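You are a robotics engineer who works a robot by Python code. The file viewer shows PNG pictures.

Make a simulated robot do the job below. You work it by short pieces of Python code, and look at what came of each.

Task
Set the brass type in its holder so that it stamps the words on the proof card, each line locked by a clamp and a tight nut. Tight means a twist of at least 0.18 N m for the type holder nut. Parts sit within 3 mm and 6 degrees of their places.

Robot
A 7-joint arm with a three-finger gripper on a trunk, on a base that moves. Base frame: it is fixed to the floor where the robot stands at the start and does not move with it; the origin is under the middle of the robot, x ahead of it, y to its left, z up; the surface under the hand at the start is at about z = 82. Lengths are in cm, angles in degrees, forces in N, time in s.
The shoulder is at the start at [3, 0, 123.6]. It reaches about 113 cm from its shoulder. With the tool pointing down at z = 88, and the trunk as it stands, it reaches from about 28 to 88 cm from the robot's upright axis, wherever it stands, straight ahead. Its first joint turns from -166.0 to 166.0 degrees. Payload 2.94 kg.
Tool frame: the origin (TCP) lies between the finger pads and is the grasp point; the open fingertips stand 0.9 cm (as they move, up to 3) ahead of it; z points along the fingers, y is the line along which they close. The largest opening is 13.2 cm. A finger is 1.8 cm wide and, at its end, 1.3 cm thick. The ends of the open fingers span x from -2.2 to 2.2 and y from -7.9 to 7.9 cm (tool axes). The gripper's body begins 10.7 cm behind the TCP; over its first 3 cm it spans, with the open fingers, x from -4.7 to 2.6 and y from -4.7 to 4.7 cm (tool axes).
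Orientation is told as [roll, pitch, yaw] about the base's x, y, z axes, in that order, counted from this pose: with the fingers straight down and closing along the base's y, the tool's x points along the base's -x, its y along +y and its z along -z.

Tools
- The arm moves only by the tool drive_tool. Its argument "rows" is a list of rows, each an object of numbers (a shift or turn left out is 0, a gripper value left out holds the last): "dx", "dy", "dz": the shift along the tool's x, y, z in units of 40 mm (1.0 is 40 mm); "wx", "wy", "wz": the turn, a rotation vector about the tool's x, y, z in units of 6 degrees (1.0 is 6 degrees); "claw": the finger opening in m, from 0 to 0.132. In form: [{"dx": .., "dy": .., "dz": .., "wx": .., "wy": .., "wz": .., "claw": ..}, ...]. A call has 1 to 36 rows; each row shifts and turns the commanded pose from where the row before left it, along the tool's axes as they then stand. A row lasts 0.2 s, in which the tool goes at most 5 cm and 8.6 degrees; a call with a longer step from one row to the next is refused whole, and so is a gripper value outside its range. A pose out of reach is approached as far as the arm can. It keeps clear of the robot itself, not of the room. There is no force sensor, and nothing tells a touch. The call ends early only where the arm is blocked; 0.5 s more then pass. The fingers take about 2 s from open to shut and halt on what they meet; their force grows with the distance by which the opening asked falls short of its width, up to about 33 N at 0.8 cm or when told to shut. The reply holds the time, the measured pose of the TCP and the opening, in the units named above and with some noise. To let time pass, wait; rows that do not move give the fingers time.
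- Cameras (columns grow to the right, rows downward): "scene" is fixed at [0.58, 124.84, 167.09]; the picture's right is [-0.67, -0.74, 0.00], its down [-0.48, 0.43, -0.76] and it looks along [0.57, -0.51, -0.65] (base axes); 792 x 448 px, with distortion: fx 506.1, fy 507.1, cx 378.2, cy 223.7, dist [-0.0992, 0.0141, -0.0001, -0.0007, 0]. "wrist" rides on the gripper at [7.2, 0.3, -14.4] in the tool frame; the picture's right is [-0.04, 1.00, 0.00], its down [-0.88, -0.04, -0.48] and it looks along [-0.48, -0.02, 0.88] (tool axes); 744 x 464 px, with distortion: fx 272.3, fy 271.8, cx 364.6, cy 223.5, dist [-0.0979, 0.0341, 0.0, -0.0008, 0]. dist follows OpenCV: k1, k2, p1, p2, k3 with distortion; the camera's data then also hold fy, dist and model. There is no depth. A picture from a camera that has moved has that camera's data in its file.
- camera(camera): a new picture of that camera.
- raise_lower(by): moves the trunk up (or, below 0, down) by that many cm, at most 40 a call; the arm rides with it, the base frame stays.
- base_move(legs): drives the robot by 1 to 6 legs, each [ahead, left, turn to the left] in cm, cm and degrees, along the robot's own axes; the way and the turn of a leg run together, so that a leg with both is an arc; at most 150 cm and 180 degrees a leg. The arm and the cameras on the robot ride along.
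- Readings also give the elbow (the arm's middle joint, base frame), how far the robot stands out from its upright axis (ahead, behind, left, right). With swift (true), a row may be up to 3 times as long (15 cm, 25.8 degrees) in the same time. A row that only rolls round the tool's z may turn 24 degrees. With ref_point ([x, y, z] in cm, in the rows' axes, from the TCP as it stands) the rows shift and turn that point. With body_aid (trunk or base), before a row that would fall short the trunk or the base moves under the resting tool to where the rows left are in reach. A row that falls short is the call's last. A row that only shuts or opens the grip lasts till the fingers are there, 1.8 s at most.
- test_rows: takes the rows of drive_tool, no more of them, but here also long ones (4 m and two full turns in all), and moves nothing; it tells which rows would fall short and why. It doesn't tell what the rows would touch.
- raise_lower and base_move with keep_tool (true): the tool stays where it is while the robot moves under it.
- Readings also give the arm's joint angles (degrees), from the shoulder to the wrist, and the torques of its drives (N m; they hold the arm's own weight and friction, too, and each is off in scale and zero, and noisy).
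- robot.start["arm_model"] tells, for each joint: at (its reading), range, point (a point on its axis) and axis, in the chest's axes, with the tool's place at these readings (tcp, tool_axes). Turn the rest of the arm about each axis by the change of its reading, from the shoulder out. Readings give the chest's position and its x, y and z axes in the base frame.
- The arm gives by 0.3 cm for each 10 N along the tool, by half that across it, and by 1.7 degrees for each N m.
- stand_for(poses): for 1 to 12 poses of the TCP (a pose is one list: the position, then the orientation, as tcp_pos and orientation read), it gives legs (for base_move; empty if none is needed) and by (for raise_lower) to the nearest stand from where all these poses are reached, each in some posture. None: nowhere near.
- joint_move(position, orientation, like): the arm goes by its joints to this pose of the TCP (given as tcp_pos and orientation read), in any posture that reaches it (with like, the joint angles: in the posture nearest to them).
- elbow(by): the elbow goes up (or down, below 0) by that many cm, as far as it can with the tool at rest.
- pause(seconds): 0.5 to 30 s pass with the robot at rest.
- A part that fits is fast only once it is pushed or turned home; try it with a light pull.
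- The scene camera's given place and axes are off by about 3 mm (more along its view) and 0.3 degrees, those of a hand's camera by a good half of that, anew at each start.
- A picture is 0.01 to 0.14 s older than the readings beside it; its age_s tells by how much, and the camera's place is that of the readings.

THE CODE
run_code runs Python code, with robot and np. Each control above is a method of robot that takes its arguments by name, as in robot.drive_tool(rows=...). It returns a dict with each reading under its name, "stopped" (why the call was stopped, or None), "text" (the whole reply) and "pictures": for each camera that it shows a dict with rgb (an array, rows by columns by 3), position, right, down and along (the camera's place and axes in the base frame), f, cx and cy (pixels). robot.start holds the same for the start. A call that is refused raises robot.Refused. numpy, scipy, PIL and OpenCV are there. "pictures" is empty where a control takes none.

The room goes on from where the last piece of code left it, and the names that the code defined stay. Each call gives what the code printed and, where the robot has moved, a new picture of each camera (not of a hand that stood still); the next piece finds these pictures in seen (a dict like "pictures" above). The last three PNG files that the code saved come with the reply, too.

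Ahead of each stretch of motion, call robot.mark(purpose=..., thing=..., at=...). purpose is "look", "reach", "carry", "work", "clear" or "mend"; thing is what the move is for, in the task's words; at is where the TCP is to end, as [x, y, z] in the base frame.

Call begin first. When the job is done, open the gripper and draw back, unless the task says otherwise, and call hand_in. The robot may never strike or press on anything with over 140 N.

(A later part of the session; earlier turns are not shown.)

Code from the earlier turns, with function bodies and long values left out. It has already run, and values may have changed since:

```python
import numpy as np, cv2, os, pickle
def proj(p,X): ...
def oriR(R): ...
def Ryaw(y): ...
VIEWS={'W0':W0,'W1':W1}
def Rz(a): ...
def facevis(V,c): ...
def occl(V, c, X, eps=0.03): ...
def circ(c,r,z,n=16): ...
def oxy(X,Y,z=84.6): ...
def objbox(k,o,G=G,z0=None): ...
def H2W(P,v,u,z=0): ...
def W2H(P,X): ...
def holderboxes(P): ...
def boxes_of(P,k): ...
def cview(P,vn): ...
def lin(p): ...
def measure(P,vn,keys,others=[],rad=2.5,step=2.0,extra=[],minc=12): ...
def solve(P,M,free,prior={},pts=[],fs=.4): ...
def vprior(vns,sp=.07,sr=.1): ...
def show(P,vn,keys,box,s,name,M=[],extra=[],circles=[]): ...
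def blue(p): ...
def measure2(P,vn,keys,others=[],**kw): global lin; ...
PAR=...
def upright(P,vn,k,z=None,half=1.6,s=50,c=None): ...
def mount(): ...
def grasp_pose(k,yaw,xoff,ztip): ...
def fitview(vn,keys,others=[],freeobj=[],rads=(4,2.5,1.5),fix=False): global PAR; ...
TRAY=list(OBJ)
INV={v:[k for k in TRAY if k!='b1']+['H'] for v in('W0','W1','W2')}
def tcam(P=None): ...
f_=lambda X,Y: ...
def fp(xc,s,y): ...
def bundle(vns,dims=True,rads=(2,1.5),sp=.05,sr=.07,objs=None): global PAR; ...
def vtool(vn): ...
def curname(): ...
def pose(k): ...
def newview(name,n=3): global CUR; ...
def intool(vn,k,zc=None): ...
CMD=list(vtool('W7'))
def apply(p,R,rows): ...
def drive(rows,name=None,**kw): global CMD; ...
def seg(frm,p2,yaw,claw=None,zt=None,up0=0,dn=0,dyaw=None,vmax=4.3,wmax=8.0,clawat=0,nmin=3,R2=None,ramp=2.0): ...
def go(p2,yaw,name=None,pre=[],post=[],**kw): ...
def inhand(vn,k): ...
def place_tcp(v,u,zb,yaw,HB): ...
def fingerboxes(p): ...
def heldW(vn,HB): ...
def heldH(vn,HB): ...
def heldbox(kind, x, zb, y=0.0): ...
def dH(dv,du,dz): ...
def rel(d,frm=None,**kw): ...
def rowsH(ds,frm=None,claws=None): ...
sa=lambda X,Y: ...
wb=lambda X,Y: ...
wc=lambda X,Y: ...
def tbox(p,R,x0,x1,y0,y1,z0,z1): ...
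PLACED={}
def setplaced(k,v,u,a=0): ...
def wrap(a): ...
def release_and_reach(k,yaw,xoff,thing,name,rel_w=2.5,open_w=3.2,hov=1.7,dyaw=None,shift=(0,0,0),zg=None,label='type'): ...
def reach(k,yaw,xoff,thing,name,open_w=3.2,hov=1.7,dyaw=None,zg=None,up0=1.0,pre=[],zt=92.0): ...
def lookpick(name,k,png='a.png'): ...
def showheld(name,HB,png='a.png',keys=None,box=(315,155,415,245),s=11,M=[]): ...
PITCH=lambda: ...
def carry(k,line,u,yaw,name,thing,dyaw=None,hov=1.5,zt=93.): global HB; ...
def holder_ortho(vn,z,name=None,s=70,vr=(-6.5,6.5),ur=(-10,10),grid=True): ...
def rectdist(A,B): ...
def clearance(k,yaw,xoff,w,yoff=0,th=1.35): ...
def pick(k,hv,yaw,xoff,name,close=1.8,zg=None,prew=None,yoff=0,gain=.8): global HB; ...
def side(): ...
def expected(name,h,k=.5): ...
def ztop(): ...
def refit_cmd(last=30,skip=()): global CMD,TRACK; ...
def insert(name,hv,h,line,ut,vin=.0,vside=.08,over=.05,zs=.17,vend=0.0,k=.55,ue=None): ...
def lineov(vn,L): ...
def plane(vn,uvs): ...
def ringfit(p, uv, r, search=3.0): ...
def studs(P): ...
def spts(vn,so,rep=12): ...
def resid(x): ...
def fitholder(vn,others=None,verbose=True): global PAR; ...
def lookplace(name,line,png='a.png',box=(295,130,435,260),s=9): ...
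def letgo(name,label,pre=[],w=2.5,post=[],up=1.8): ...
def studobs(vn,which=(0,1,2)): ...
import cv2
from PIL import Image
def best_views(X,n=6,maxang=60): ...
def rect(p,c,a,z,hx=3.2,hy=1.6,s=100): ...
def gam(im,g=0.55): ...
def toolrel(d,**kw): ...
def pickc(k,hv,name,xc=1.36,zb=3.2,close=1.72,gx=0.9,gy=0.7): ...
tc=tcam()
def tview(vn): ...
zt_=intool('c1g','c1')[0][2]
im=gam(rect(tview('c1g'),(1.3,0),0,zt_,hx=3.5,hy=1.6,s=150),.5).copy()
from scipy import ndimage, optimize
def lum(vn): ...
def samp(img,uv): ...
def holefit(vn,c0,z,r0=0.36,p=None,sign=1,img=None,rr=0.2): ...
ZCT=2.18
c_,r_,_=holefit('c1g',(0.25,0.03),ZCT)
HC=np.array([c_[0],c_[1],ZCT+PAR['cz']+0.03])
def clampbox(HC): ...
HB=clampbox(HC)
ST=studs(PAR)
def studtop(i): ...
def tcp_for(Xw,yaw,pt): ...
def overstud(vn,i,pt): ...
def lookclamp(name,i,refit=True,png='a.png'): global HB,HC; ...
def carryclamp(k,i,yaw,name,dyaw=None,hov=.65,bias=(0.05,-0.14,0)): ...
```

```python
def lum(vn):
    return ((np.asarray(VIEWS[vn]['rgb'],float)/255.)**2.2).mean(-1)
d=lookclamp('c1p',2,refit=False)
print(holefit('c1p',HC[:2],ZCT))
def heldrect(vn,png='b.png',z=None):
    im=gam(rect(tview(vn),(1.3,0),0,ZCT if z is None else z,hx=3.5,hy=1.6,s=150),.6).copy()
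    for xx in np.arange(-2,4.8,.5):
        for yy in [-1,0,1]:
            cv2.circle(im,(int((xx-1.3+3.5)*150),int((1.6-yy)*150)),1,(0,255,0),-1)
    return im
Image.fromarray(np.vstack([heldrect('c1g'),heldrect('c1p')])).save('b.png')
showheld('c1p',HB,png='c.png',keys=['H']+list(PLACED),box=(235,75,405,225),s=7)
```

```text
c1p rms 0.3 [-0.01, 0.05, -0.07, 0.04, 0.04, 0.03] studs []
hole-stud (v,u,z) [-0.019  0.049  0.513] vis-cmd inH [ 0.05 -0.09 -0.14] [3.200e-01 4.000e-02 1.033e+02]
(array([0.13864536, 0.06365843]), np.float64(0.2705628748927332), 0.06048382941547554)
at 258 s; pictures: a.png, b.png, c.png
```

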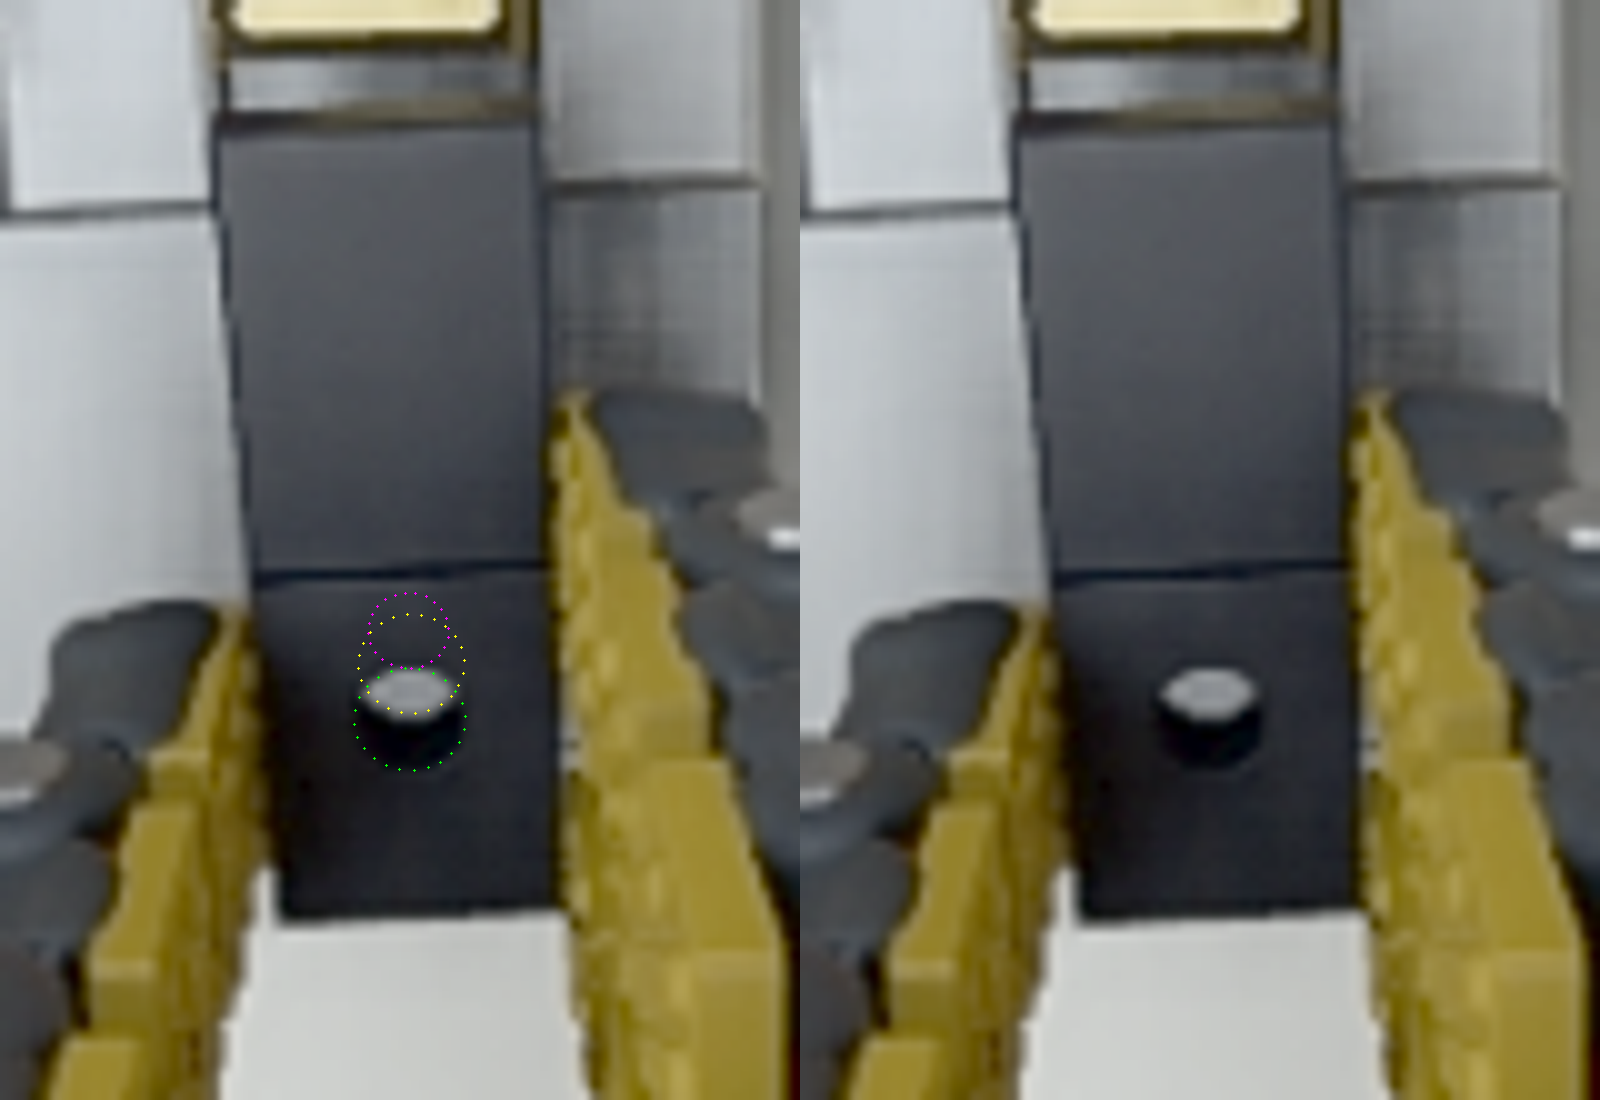

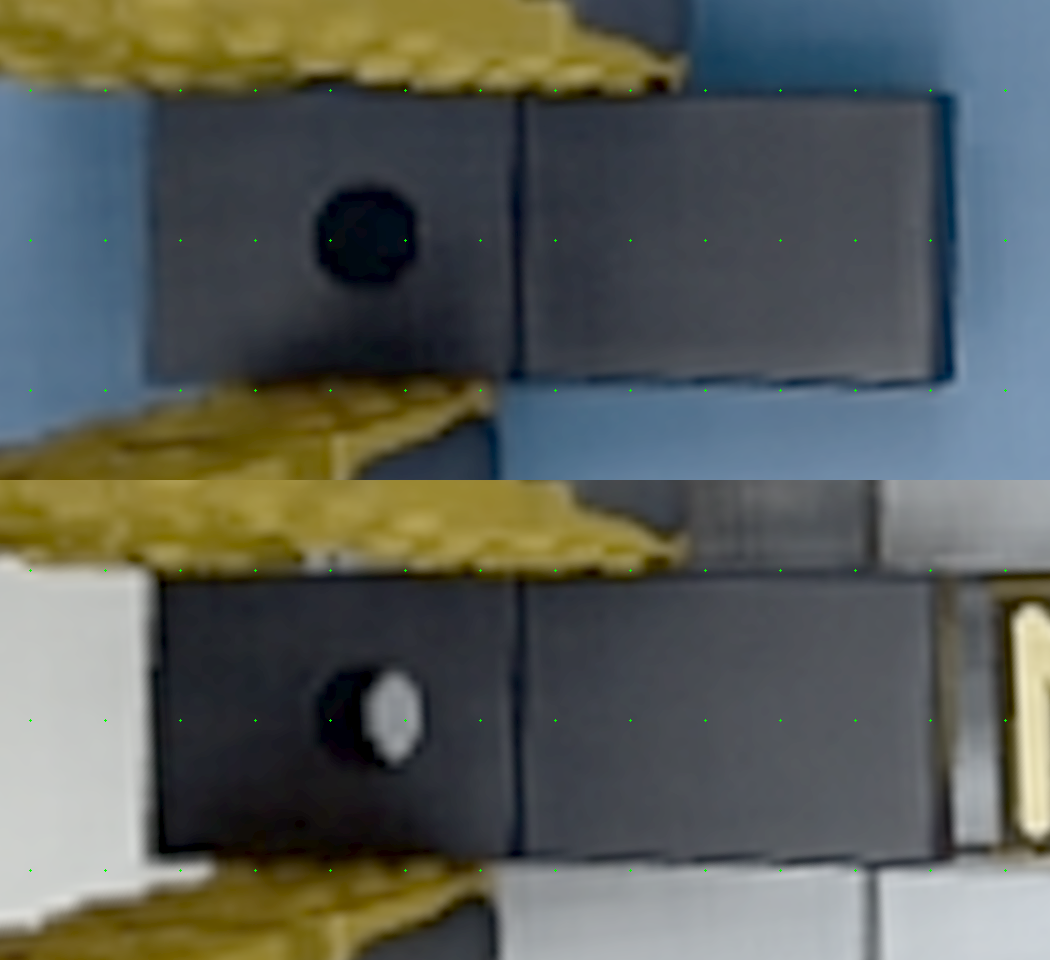

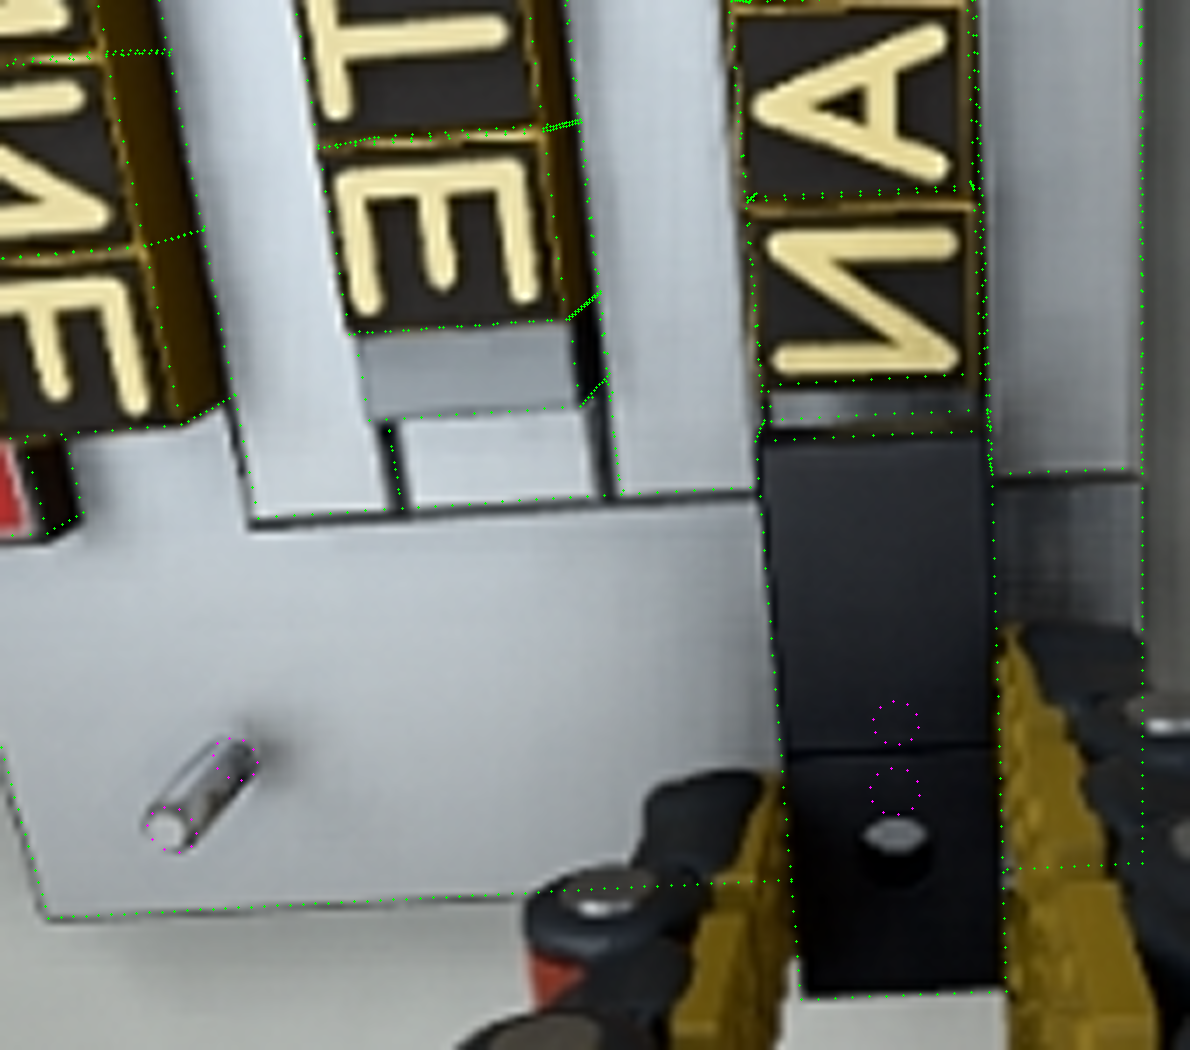

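```python
robot.mark(purpose='carry',thing='clamp',at=[38.1,75.65,86.4])
drive(rowsH([(0.015,-0.03,-0.25),(0,0,-0.25),(0,0,-0.2),(0,0,-0.15)]),'c1q')
d=lookclamp('c1q',2,refit=False)
Image.fromarray(np.vstack([heldrect('c1p'),heldrect('c1q')])).save('b.png')
```

```text
c1q t 259.4 stop None tcp [38.15 75.7  88.21] [3.4000e-01 1.0000e-01 1.0342e+02] w 2.01 q [-48.7, 28.6, 34.7, 88.5, 0.3, 28.1, -55.0] tq [0.33, -30.09, -18.5, -6.94, 0.18, 0.05, -0.03]
   cmd [38.06 75.74 88.13] [  0.     0.   103.58] err [ 0.09 -0.04  0.08] [ 0.34  0.1  -0.16] rows 4
c1q rms 0.31 [0.04, -0.05, -0.17, 0.04, 0.0, -0.08] studs []
hole-stud (v,u,z) [ 0.062 -0.004 -0.286] vis-cmd inH [ 0.12 -0.11 -0.09] [3.3000e-01 6.0000e-02 1.0334e+02]
at 259 s; pictures: scene, wrist, a.png, b.png
```

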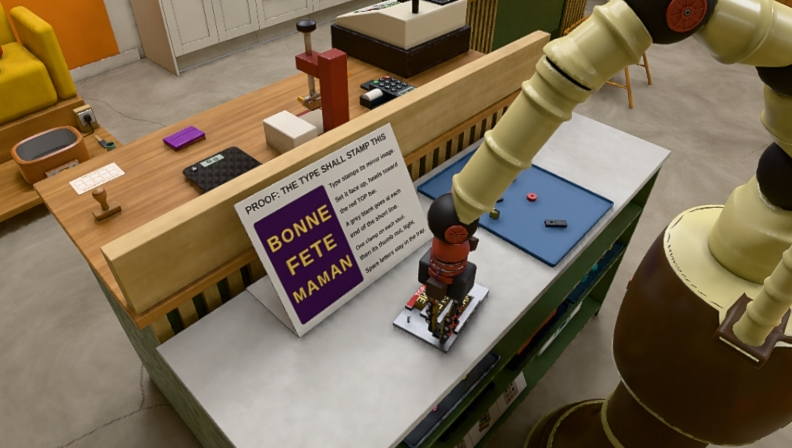

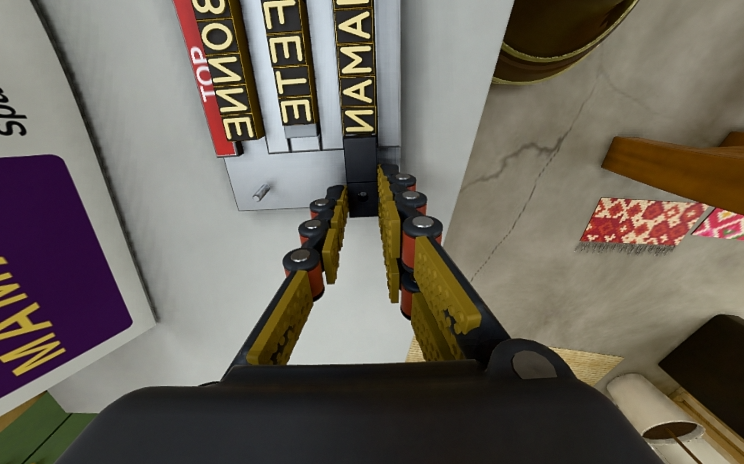

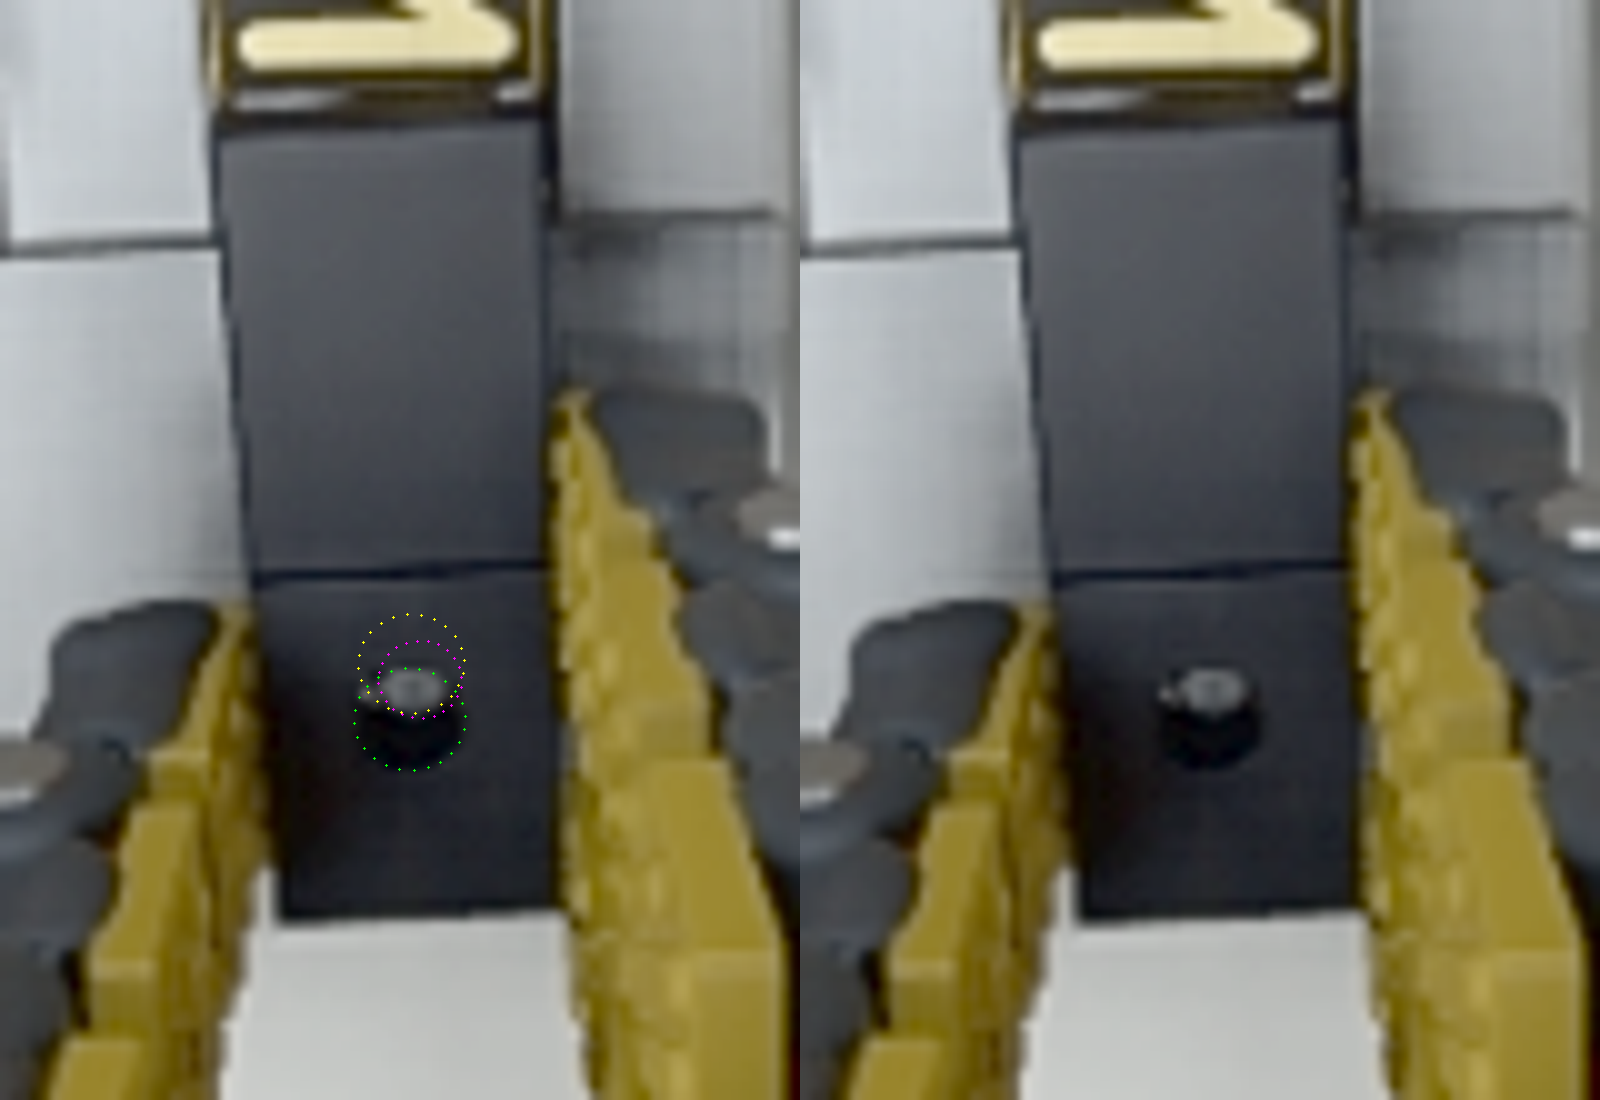

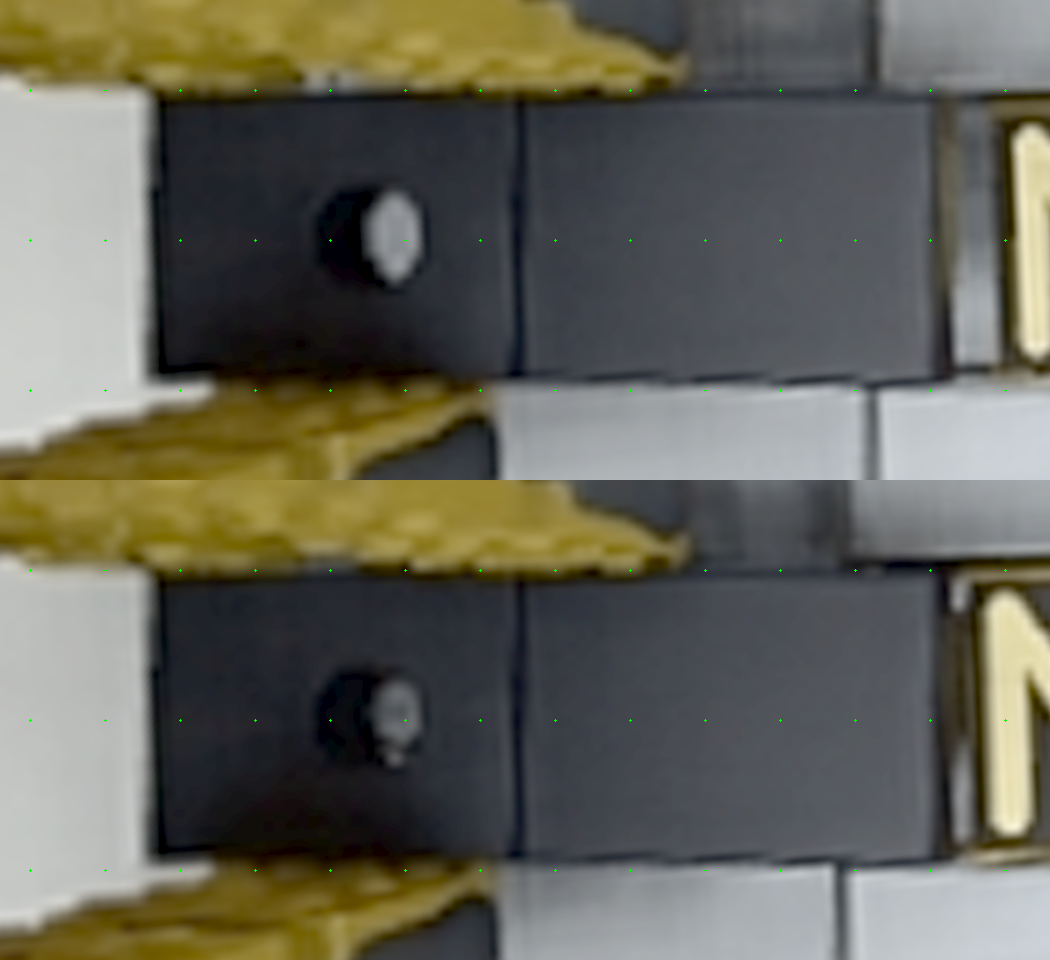

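```python
drive(rowsH([(-0.04,0.0,-0.3),(0,0,-0.45),(0,0,-0.45),(0,0,-0.3),(0,0,-0.15)]),'c1s')
d=lookclamp('c1s',2,refit=False)
Image.fromarray(np.vstack([heldrect('c1q'),heldrect('c1s')])).save('b.png')
```

```text
c1s t 260.8 stop None tcp [38.16 75.59 86.47] [  0.2    0.15 103.37] w 2.01 q [-48.7, 30.2, 35.3, 87.7, 0.3, 26.7, -55.0] tq [0.22, -30.87, -18.9, -7.03, 0.2, 0.02, -0.02]
   cmd [38.02 75.73 86.48] [  0.     0.   103.58] err [ 0.14 -0.15 -0.01] [ 0.2   0.15 -0.22] rows 5
c1s rms 0.33 [0.01, -0.04, -0.12, 0.01, 0.01, 0.02] studs [(2, [-0.6, 0.7])]
hole-stud (v,u,z) [ 0.008 -0.115 -1.971] vis-cmd inH [ 0.1  -0.22 -0.12] [  0.21   0.14 103.39]
at 261 s; pictures: scene, wrist, a.png, b.png
```

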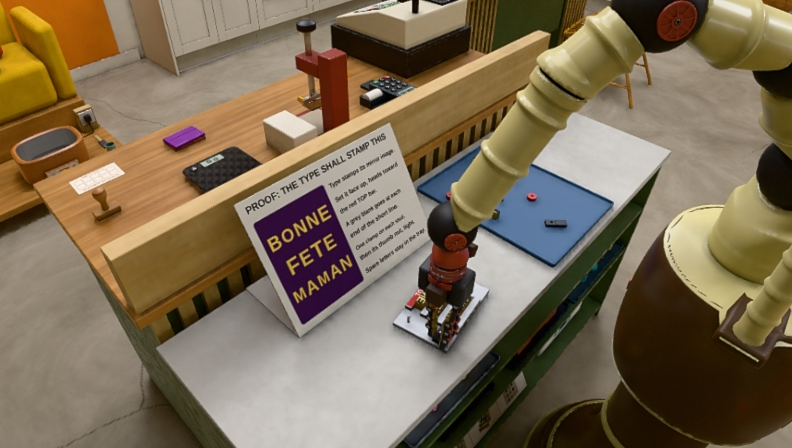

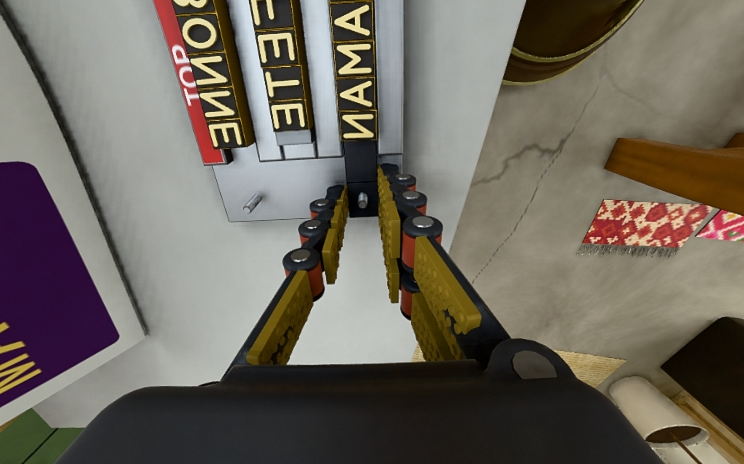

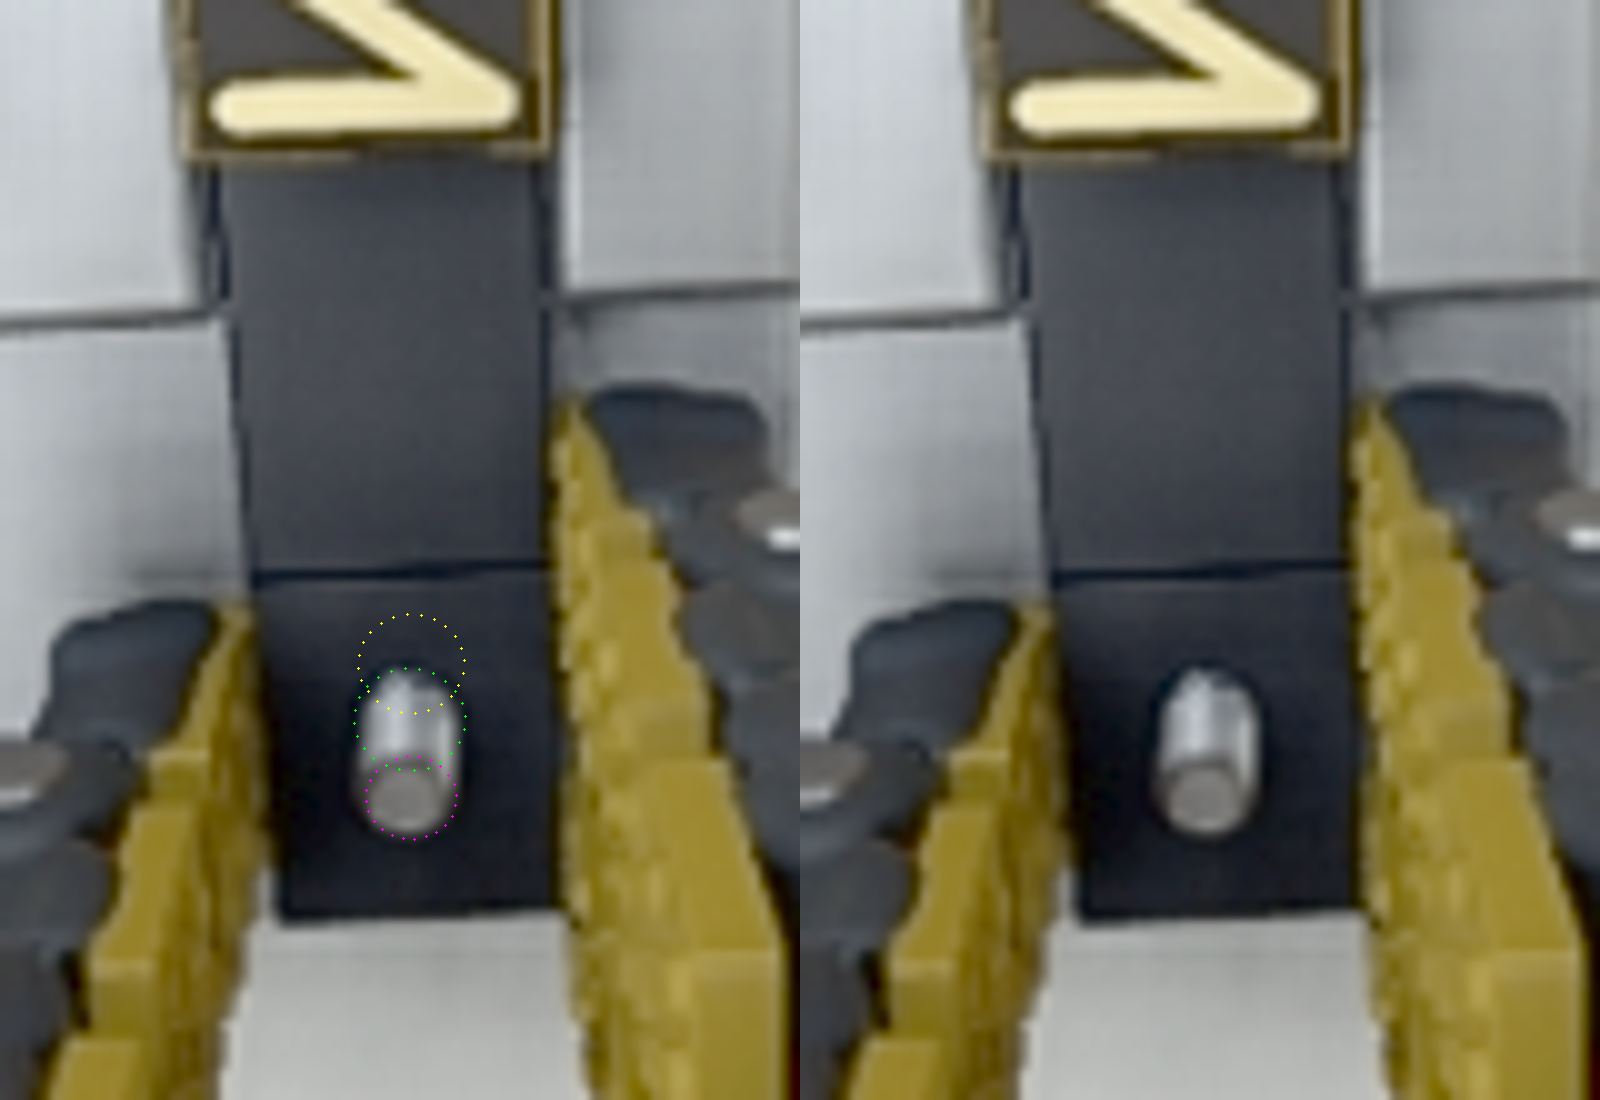

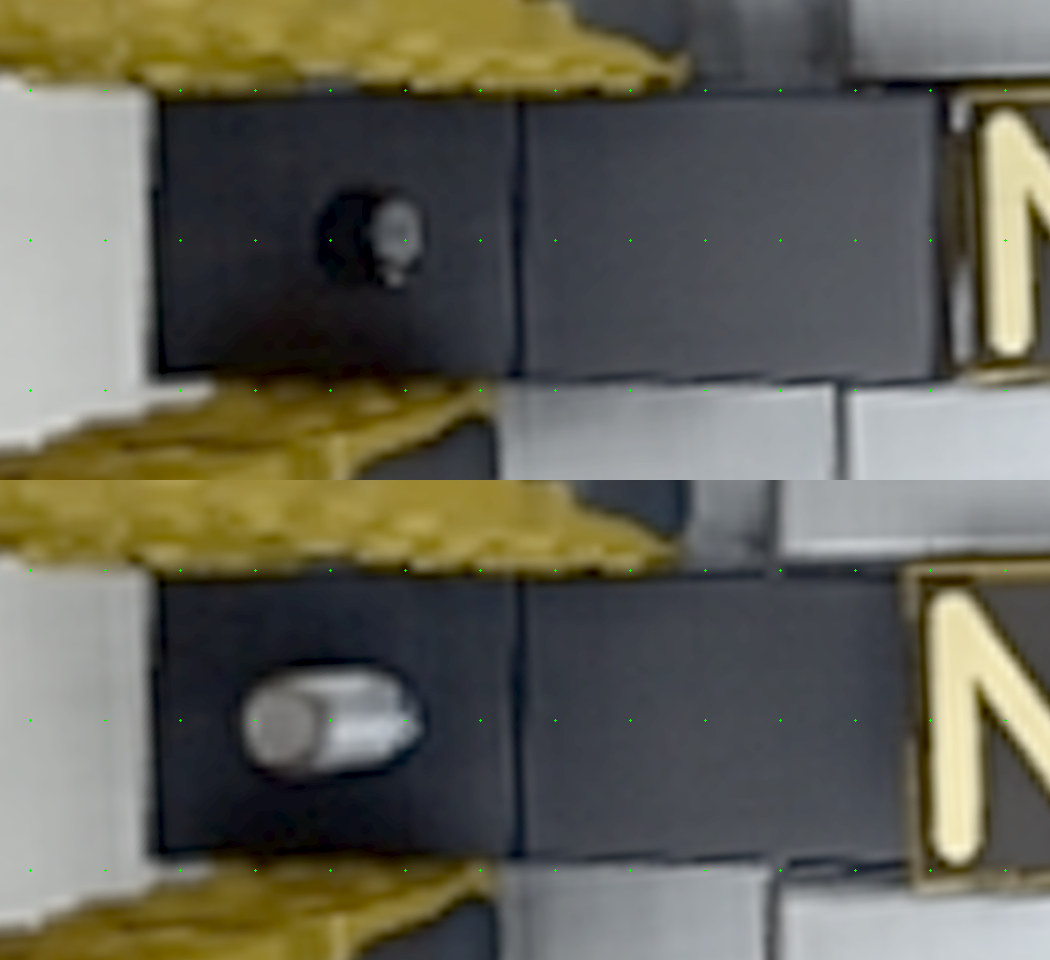

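```python
drive(rowsH([(0.0,0.02,-0.12),(0,0,-0.1)]),'c1t')
d=lookclamp('c1t',2,refit=False)
```

```text
c1t t 261.3 stop None tcp [38.22 75.69 86.42] [2.6000e-01 4.0000e-02 1.0342e+02] w 2.01 q [-48.8, 30.4, 35.3, 87.5, 0.3, 26.8, -54.9] tq [0.38, -27.55, -17.51, -7.04, 0.26, -0.35, -0.05]
   cmd [38.02 75.75 86.26] [  0.     0.   103.58] err [ 0.21 -0.06  0.17] [ 0.26  0.04 -0.16] rows 2
c1t rms 0.32 [-0.09, -0.05, -0.07, 0.02, 0.03, -0.03] studs [(2, [-0.4, 0.9])]
hole-stud (v,u,z) [-6.000e-03  1.000e-03 -1.972e+00] vis-cmd inH [ 0.09 -0.13  0.1 ] [2.8000e-01 1.0000e-02 1.0339e+02]
at 261 s; pictures: scene, wrist, a.png
```

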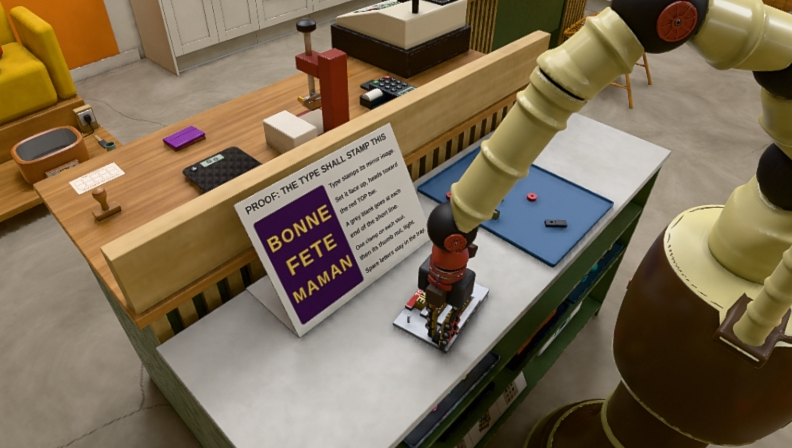

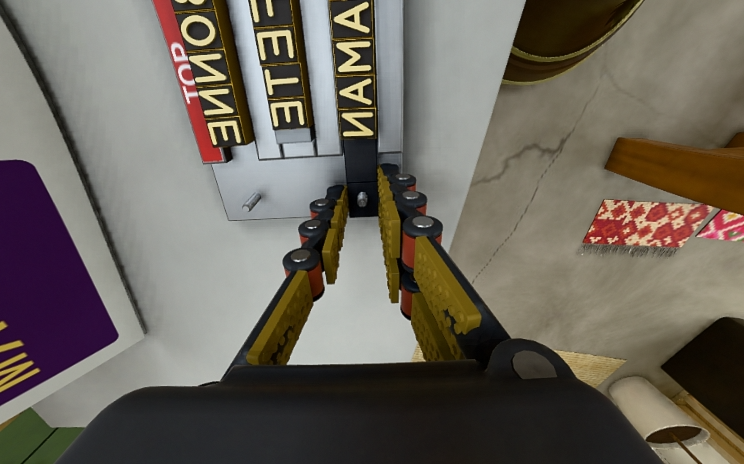

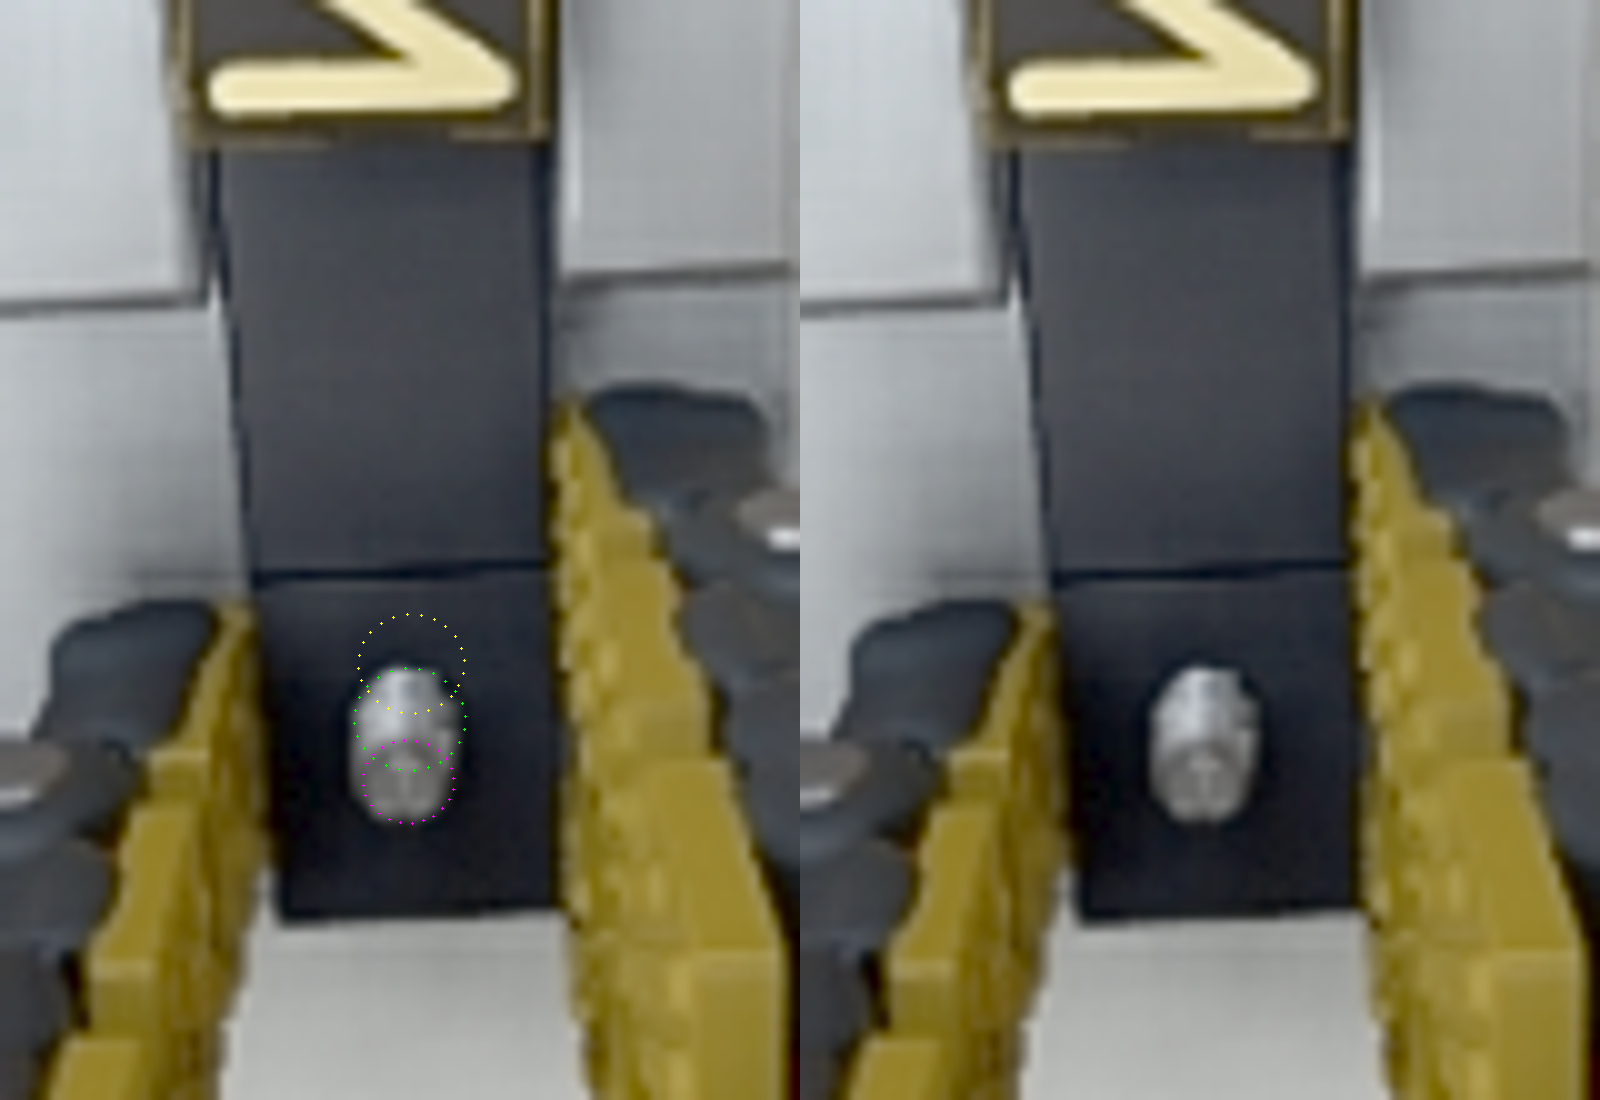

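```python
letgo('c1r','clamp',w=2.7,up=2.0)
yw=wrap(PAR['c3.a']+180); print(yw,clearance('c3',yw,1.36,2.9))
reach('c3',yw,1.36,'clamp','c3h',open_w=2.9,zg=0.25,hov=1.7)
lookpick('c3h','c3')
Image.fromarray(gam(np.asarray(VIEWS['c1r']['rgb']),.7)[90:230,290:430]).resize((980,980),Image.BICUBIC).save('b.png')
```

```text
c1r t 263.1 stop None tcp [38.07 75.64 88.41] [3.6000e-01 2.0000e-02 1.0333e+02] w 2.68 q [-48.8, 29.4, 32.9, 89.8, 0.3, 27.9, -54.9] tq [0.2, -29.54, -18.68, -7.14, 0.2, 0.18, -0.03]
   cmd [38.02 75.75 88.26] [  0.     0.   103.58] err [ 0.05 -0.11  0.15] [ 0.36  0.02 -0.26] rows 5
c1r rms 0.32 [0.08, -0.11, -0.15, -0.02, 0.01, 0.0] studs [(2, [-0.9, -0.4])]
162.0201769521666 [(np.float64(3.86), 'single', 'L'), (np.float64(5.69), 'pair', 'P')]
c3h t 267.2 stop None tcp [58.93 29.71 87.55] [-6.0000e-02  1.1000e-01  1.6144e+02] w 2.88 q [3.7, 31.4, 33.1, 86.7, 0.3, 28.4, -165.4] tq [0.0, -30.9, -19.3, -7.75, 0.07, 0.1, 0.04]
   cmd [59.01 29.96 87.45] [  0.     0.   162.02] err [-0.08 -0.26  0.1 ] [-0.06  0.11 -0.58] rows 15
c3h rms 0.12 58.0 {'c3h/0': -0.05, 'c3h/1': -0.02, 'c3h/2': 0.0, 'c3h/3': -0.01, 'c3h/4': 0.04, 'c3h/5': -0.01}
c3h rms 0.33 139.0 {'c3.x': 60.3, 'c3.y': 29.61, 'c3.a': -17.8}
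vis tcp [58.87 29.69 87.55] [-4.0000e-02  8.0000e-02  1.6143e+02] vis-cmd [-0.14 -0.28  0.1 ] in tool (array([ 1.37, -0.38,  4.05]), np.float64(-90.8))
at 267 s; pictures: scene, wrist, a.png, b.png
```

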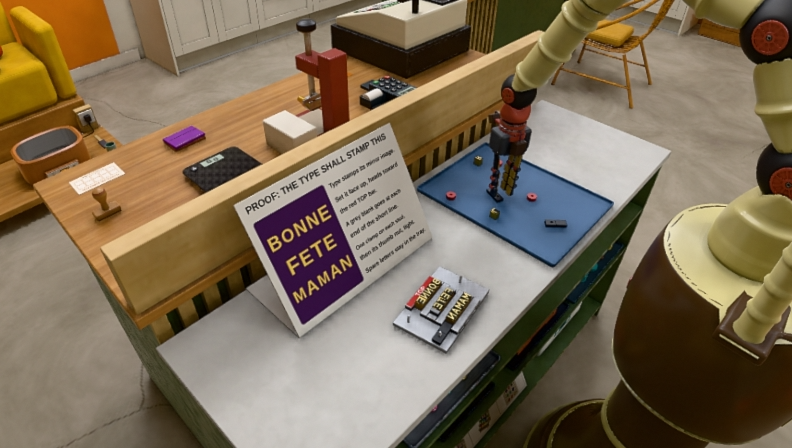

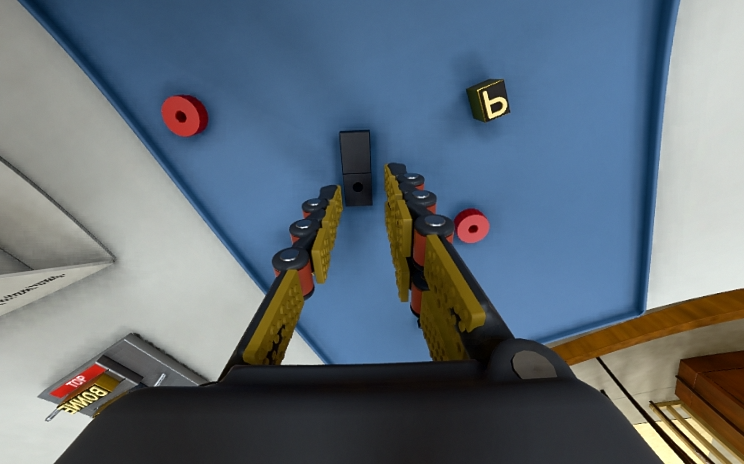

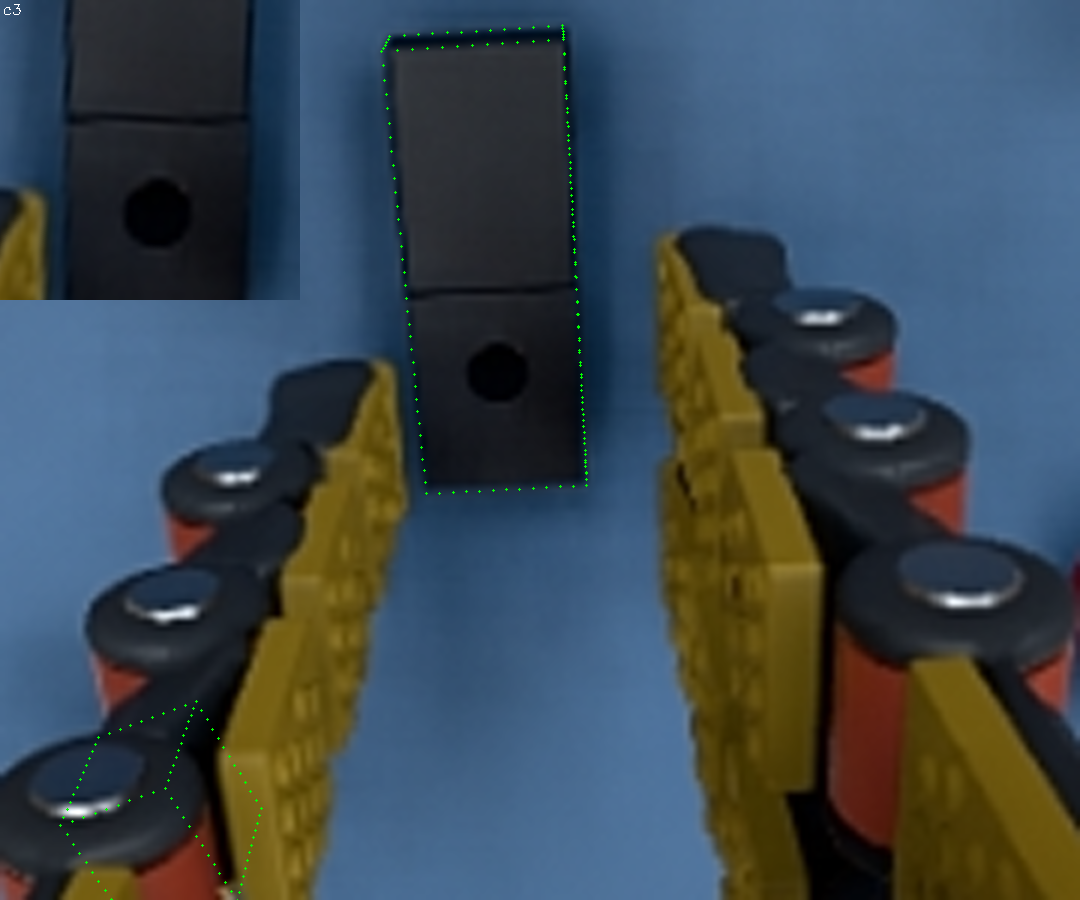

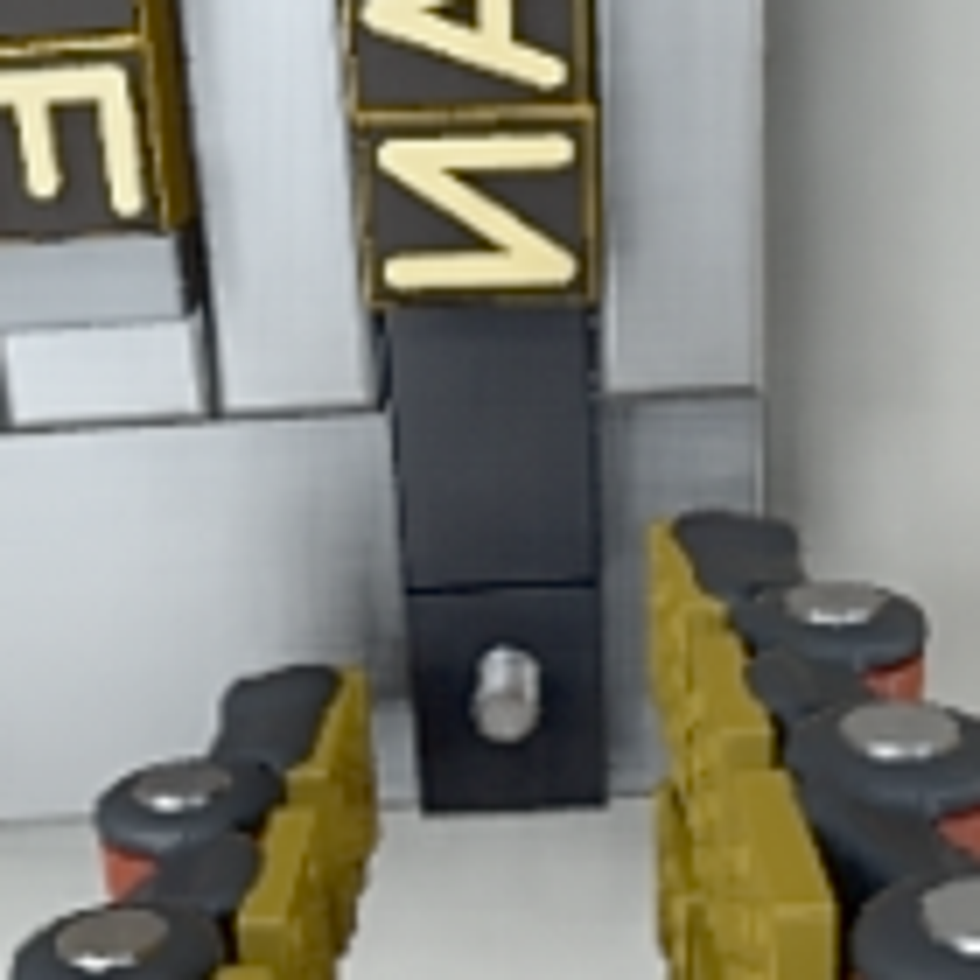

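```python
pickc('c3','c3h','c3g',gy=0.95)
fitview('c3g',['P','c2'],others=['c3','L'],rads=(3,2,1.5))
it=intool('c3g','c3'); print('in tool if not shifted',it)
ZCT=it[0][2]+0.02
c_,r_,e_=holefit('c3g',(it[0][0]-1.16,0.02),ZCT); print(c_,r_,e_)
HC=np.array([c_[0],c_[1],ZCT+PAR['cz']+0.03]); HB=clampbox(HC)
Image.fromarray(np.vstack([heldrect('c1g',z=2.18),heldrect('c3g')])).save('b.png')
```

```text
c3g t 269.0 stop None tcp [59.08 30.22 85.72] [ 5.00e-02 -2.00e-02  1.62e+02] w 2.02 q [3.2, 33.6, 33.5, 85.2, 0.1, 27.5, -165.3] tq [0.3, -32.05, -18.91, -6.99, 0.19, -0.07, -0.04]
   cmd [59.13 30.3  85.65] [  0.    0.  162.2] err [-0.05 -0.08  0.07] [ 0.05 -0.02 -0.2 ] rows 5
c3g rms 0.2 66.0 {'c3g/0': 0.04, 'c3g/1': -0.06, 'c3g/2': -0.04, 'c3g/3': -0.04, 'c3g/4': -0.02, 'c3g/5': 0.02}
in tool if not shifted (array([1.28, 0.15, 2.18]), np.float64(-90.2))
[0.11150868 0.01558662] 0.38577400656996647 0.017207593167586473
at 269 s; pictures: scene, wrist, b.png
```

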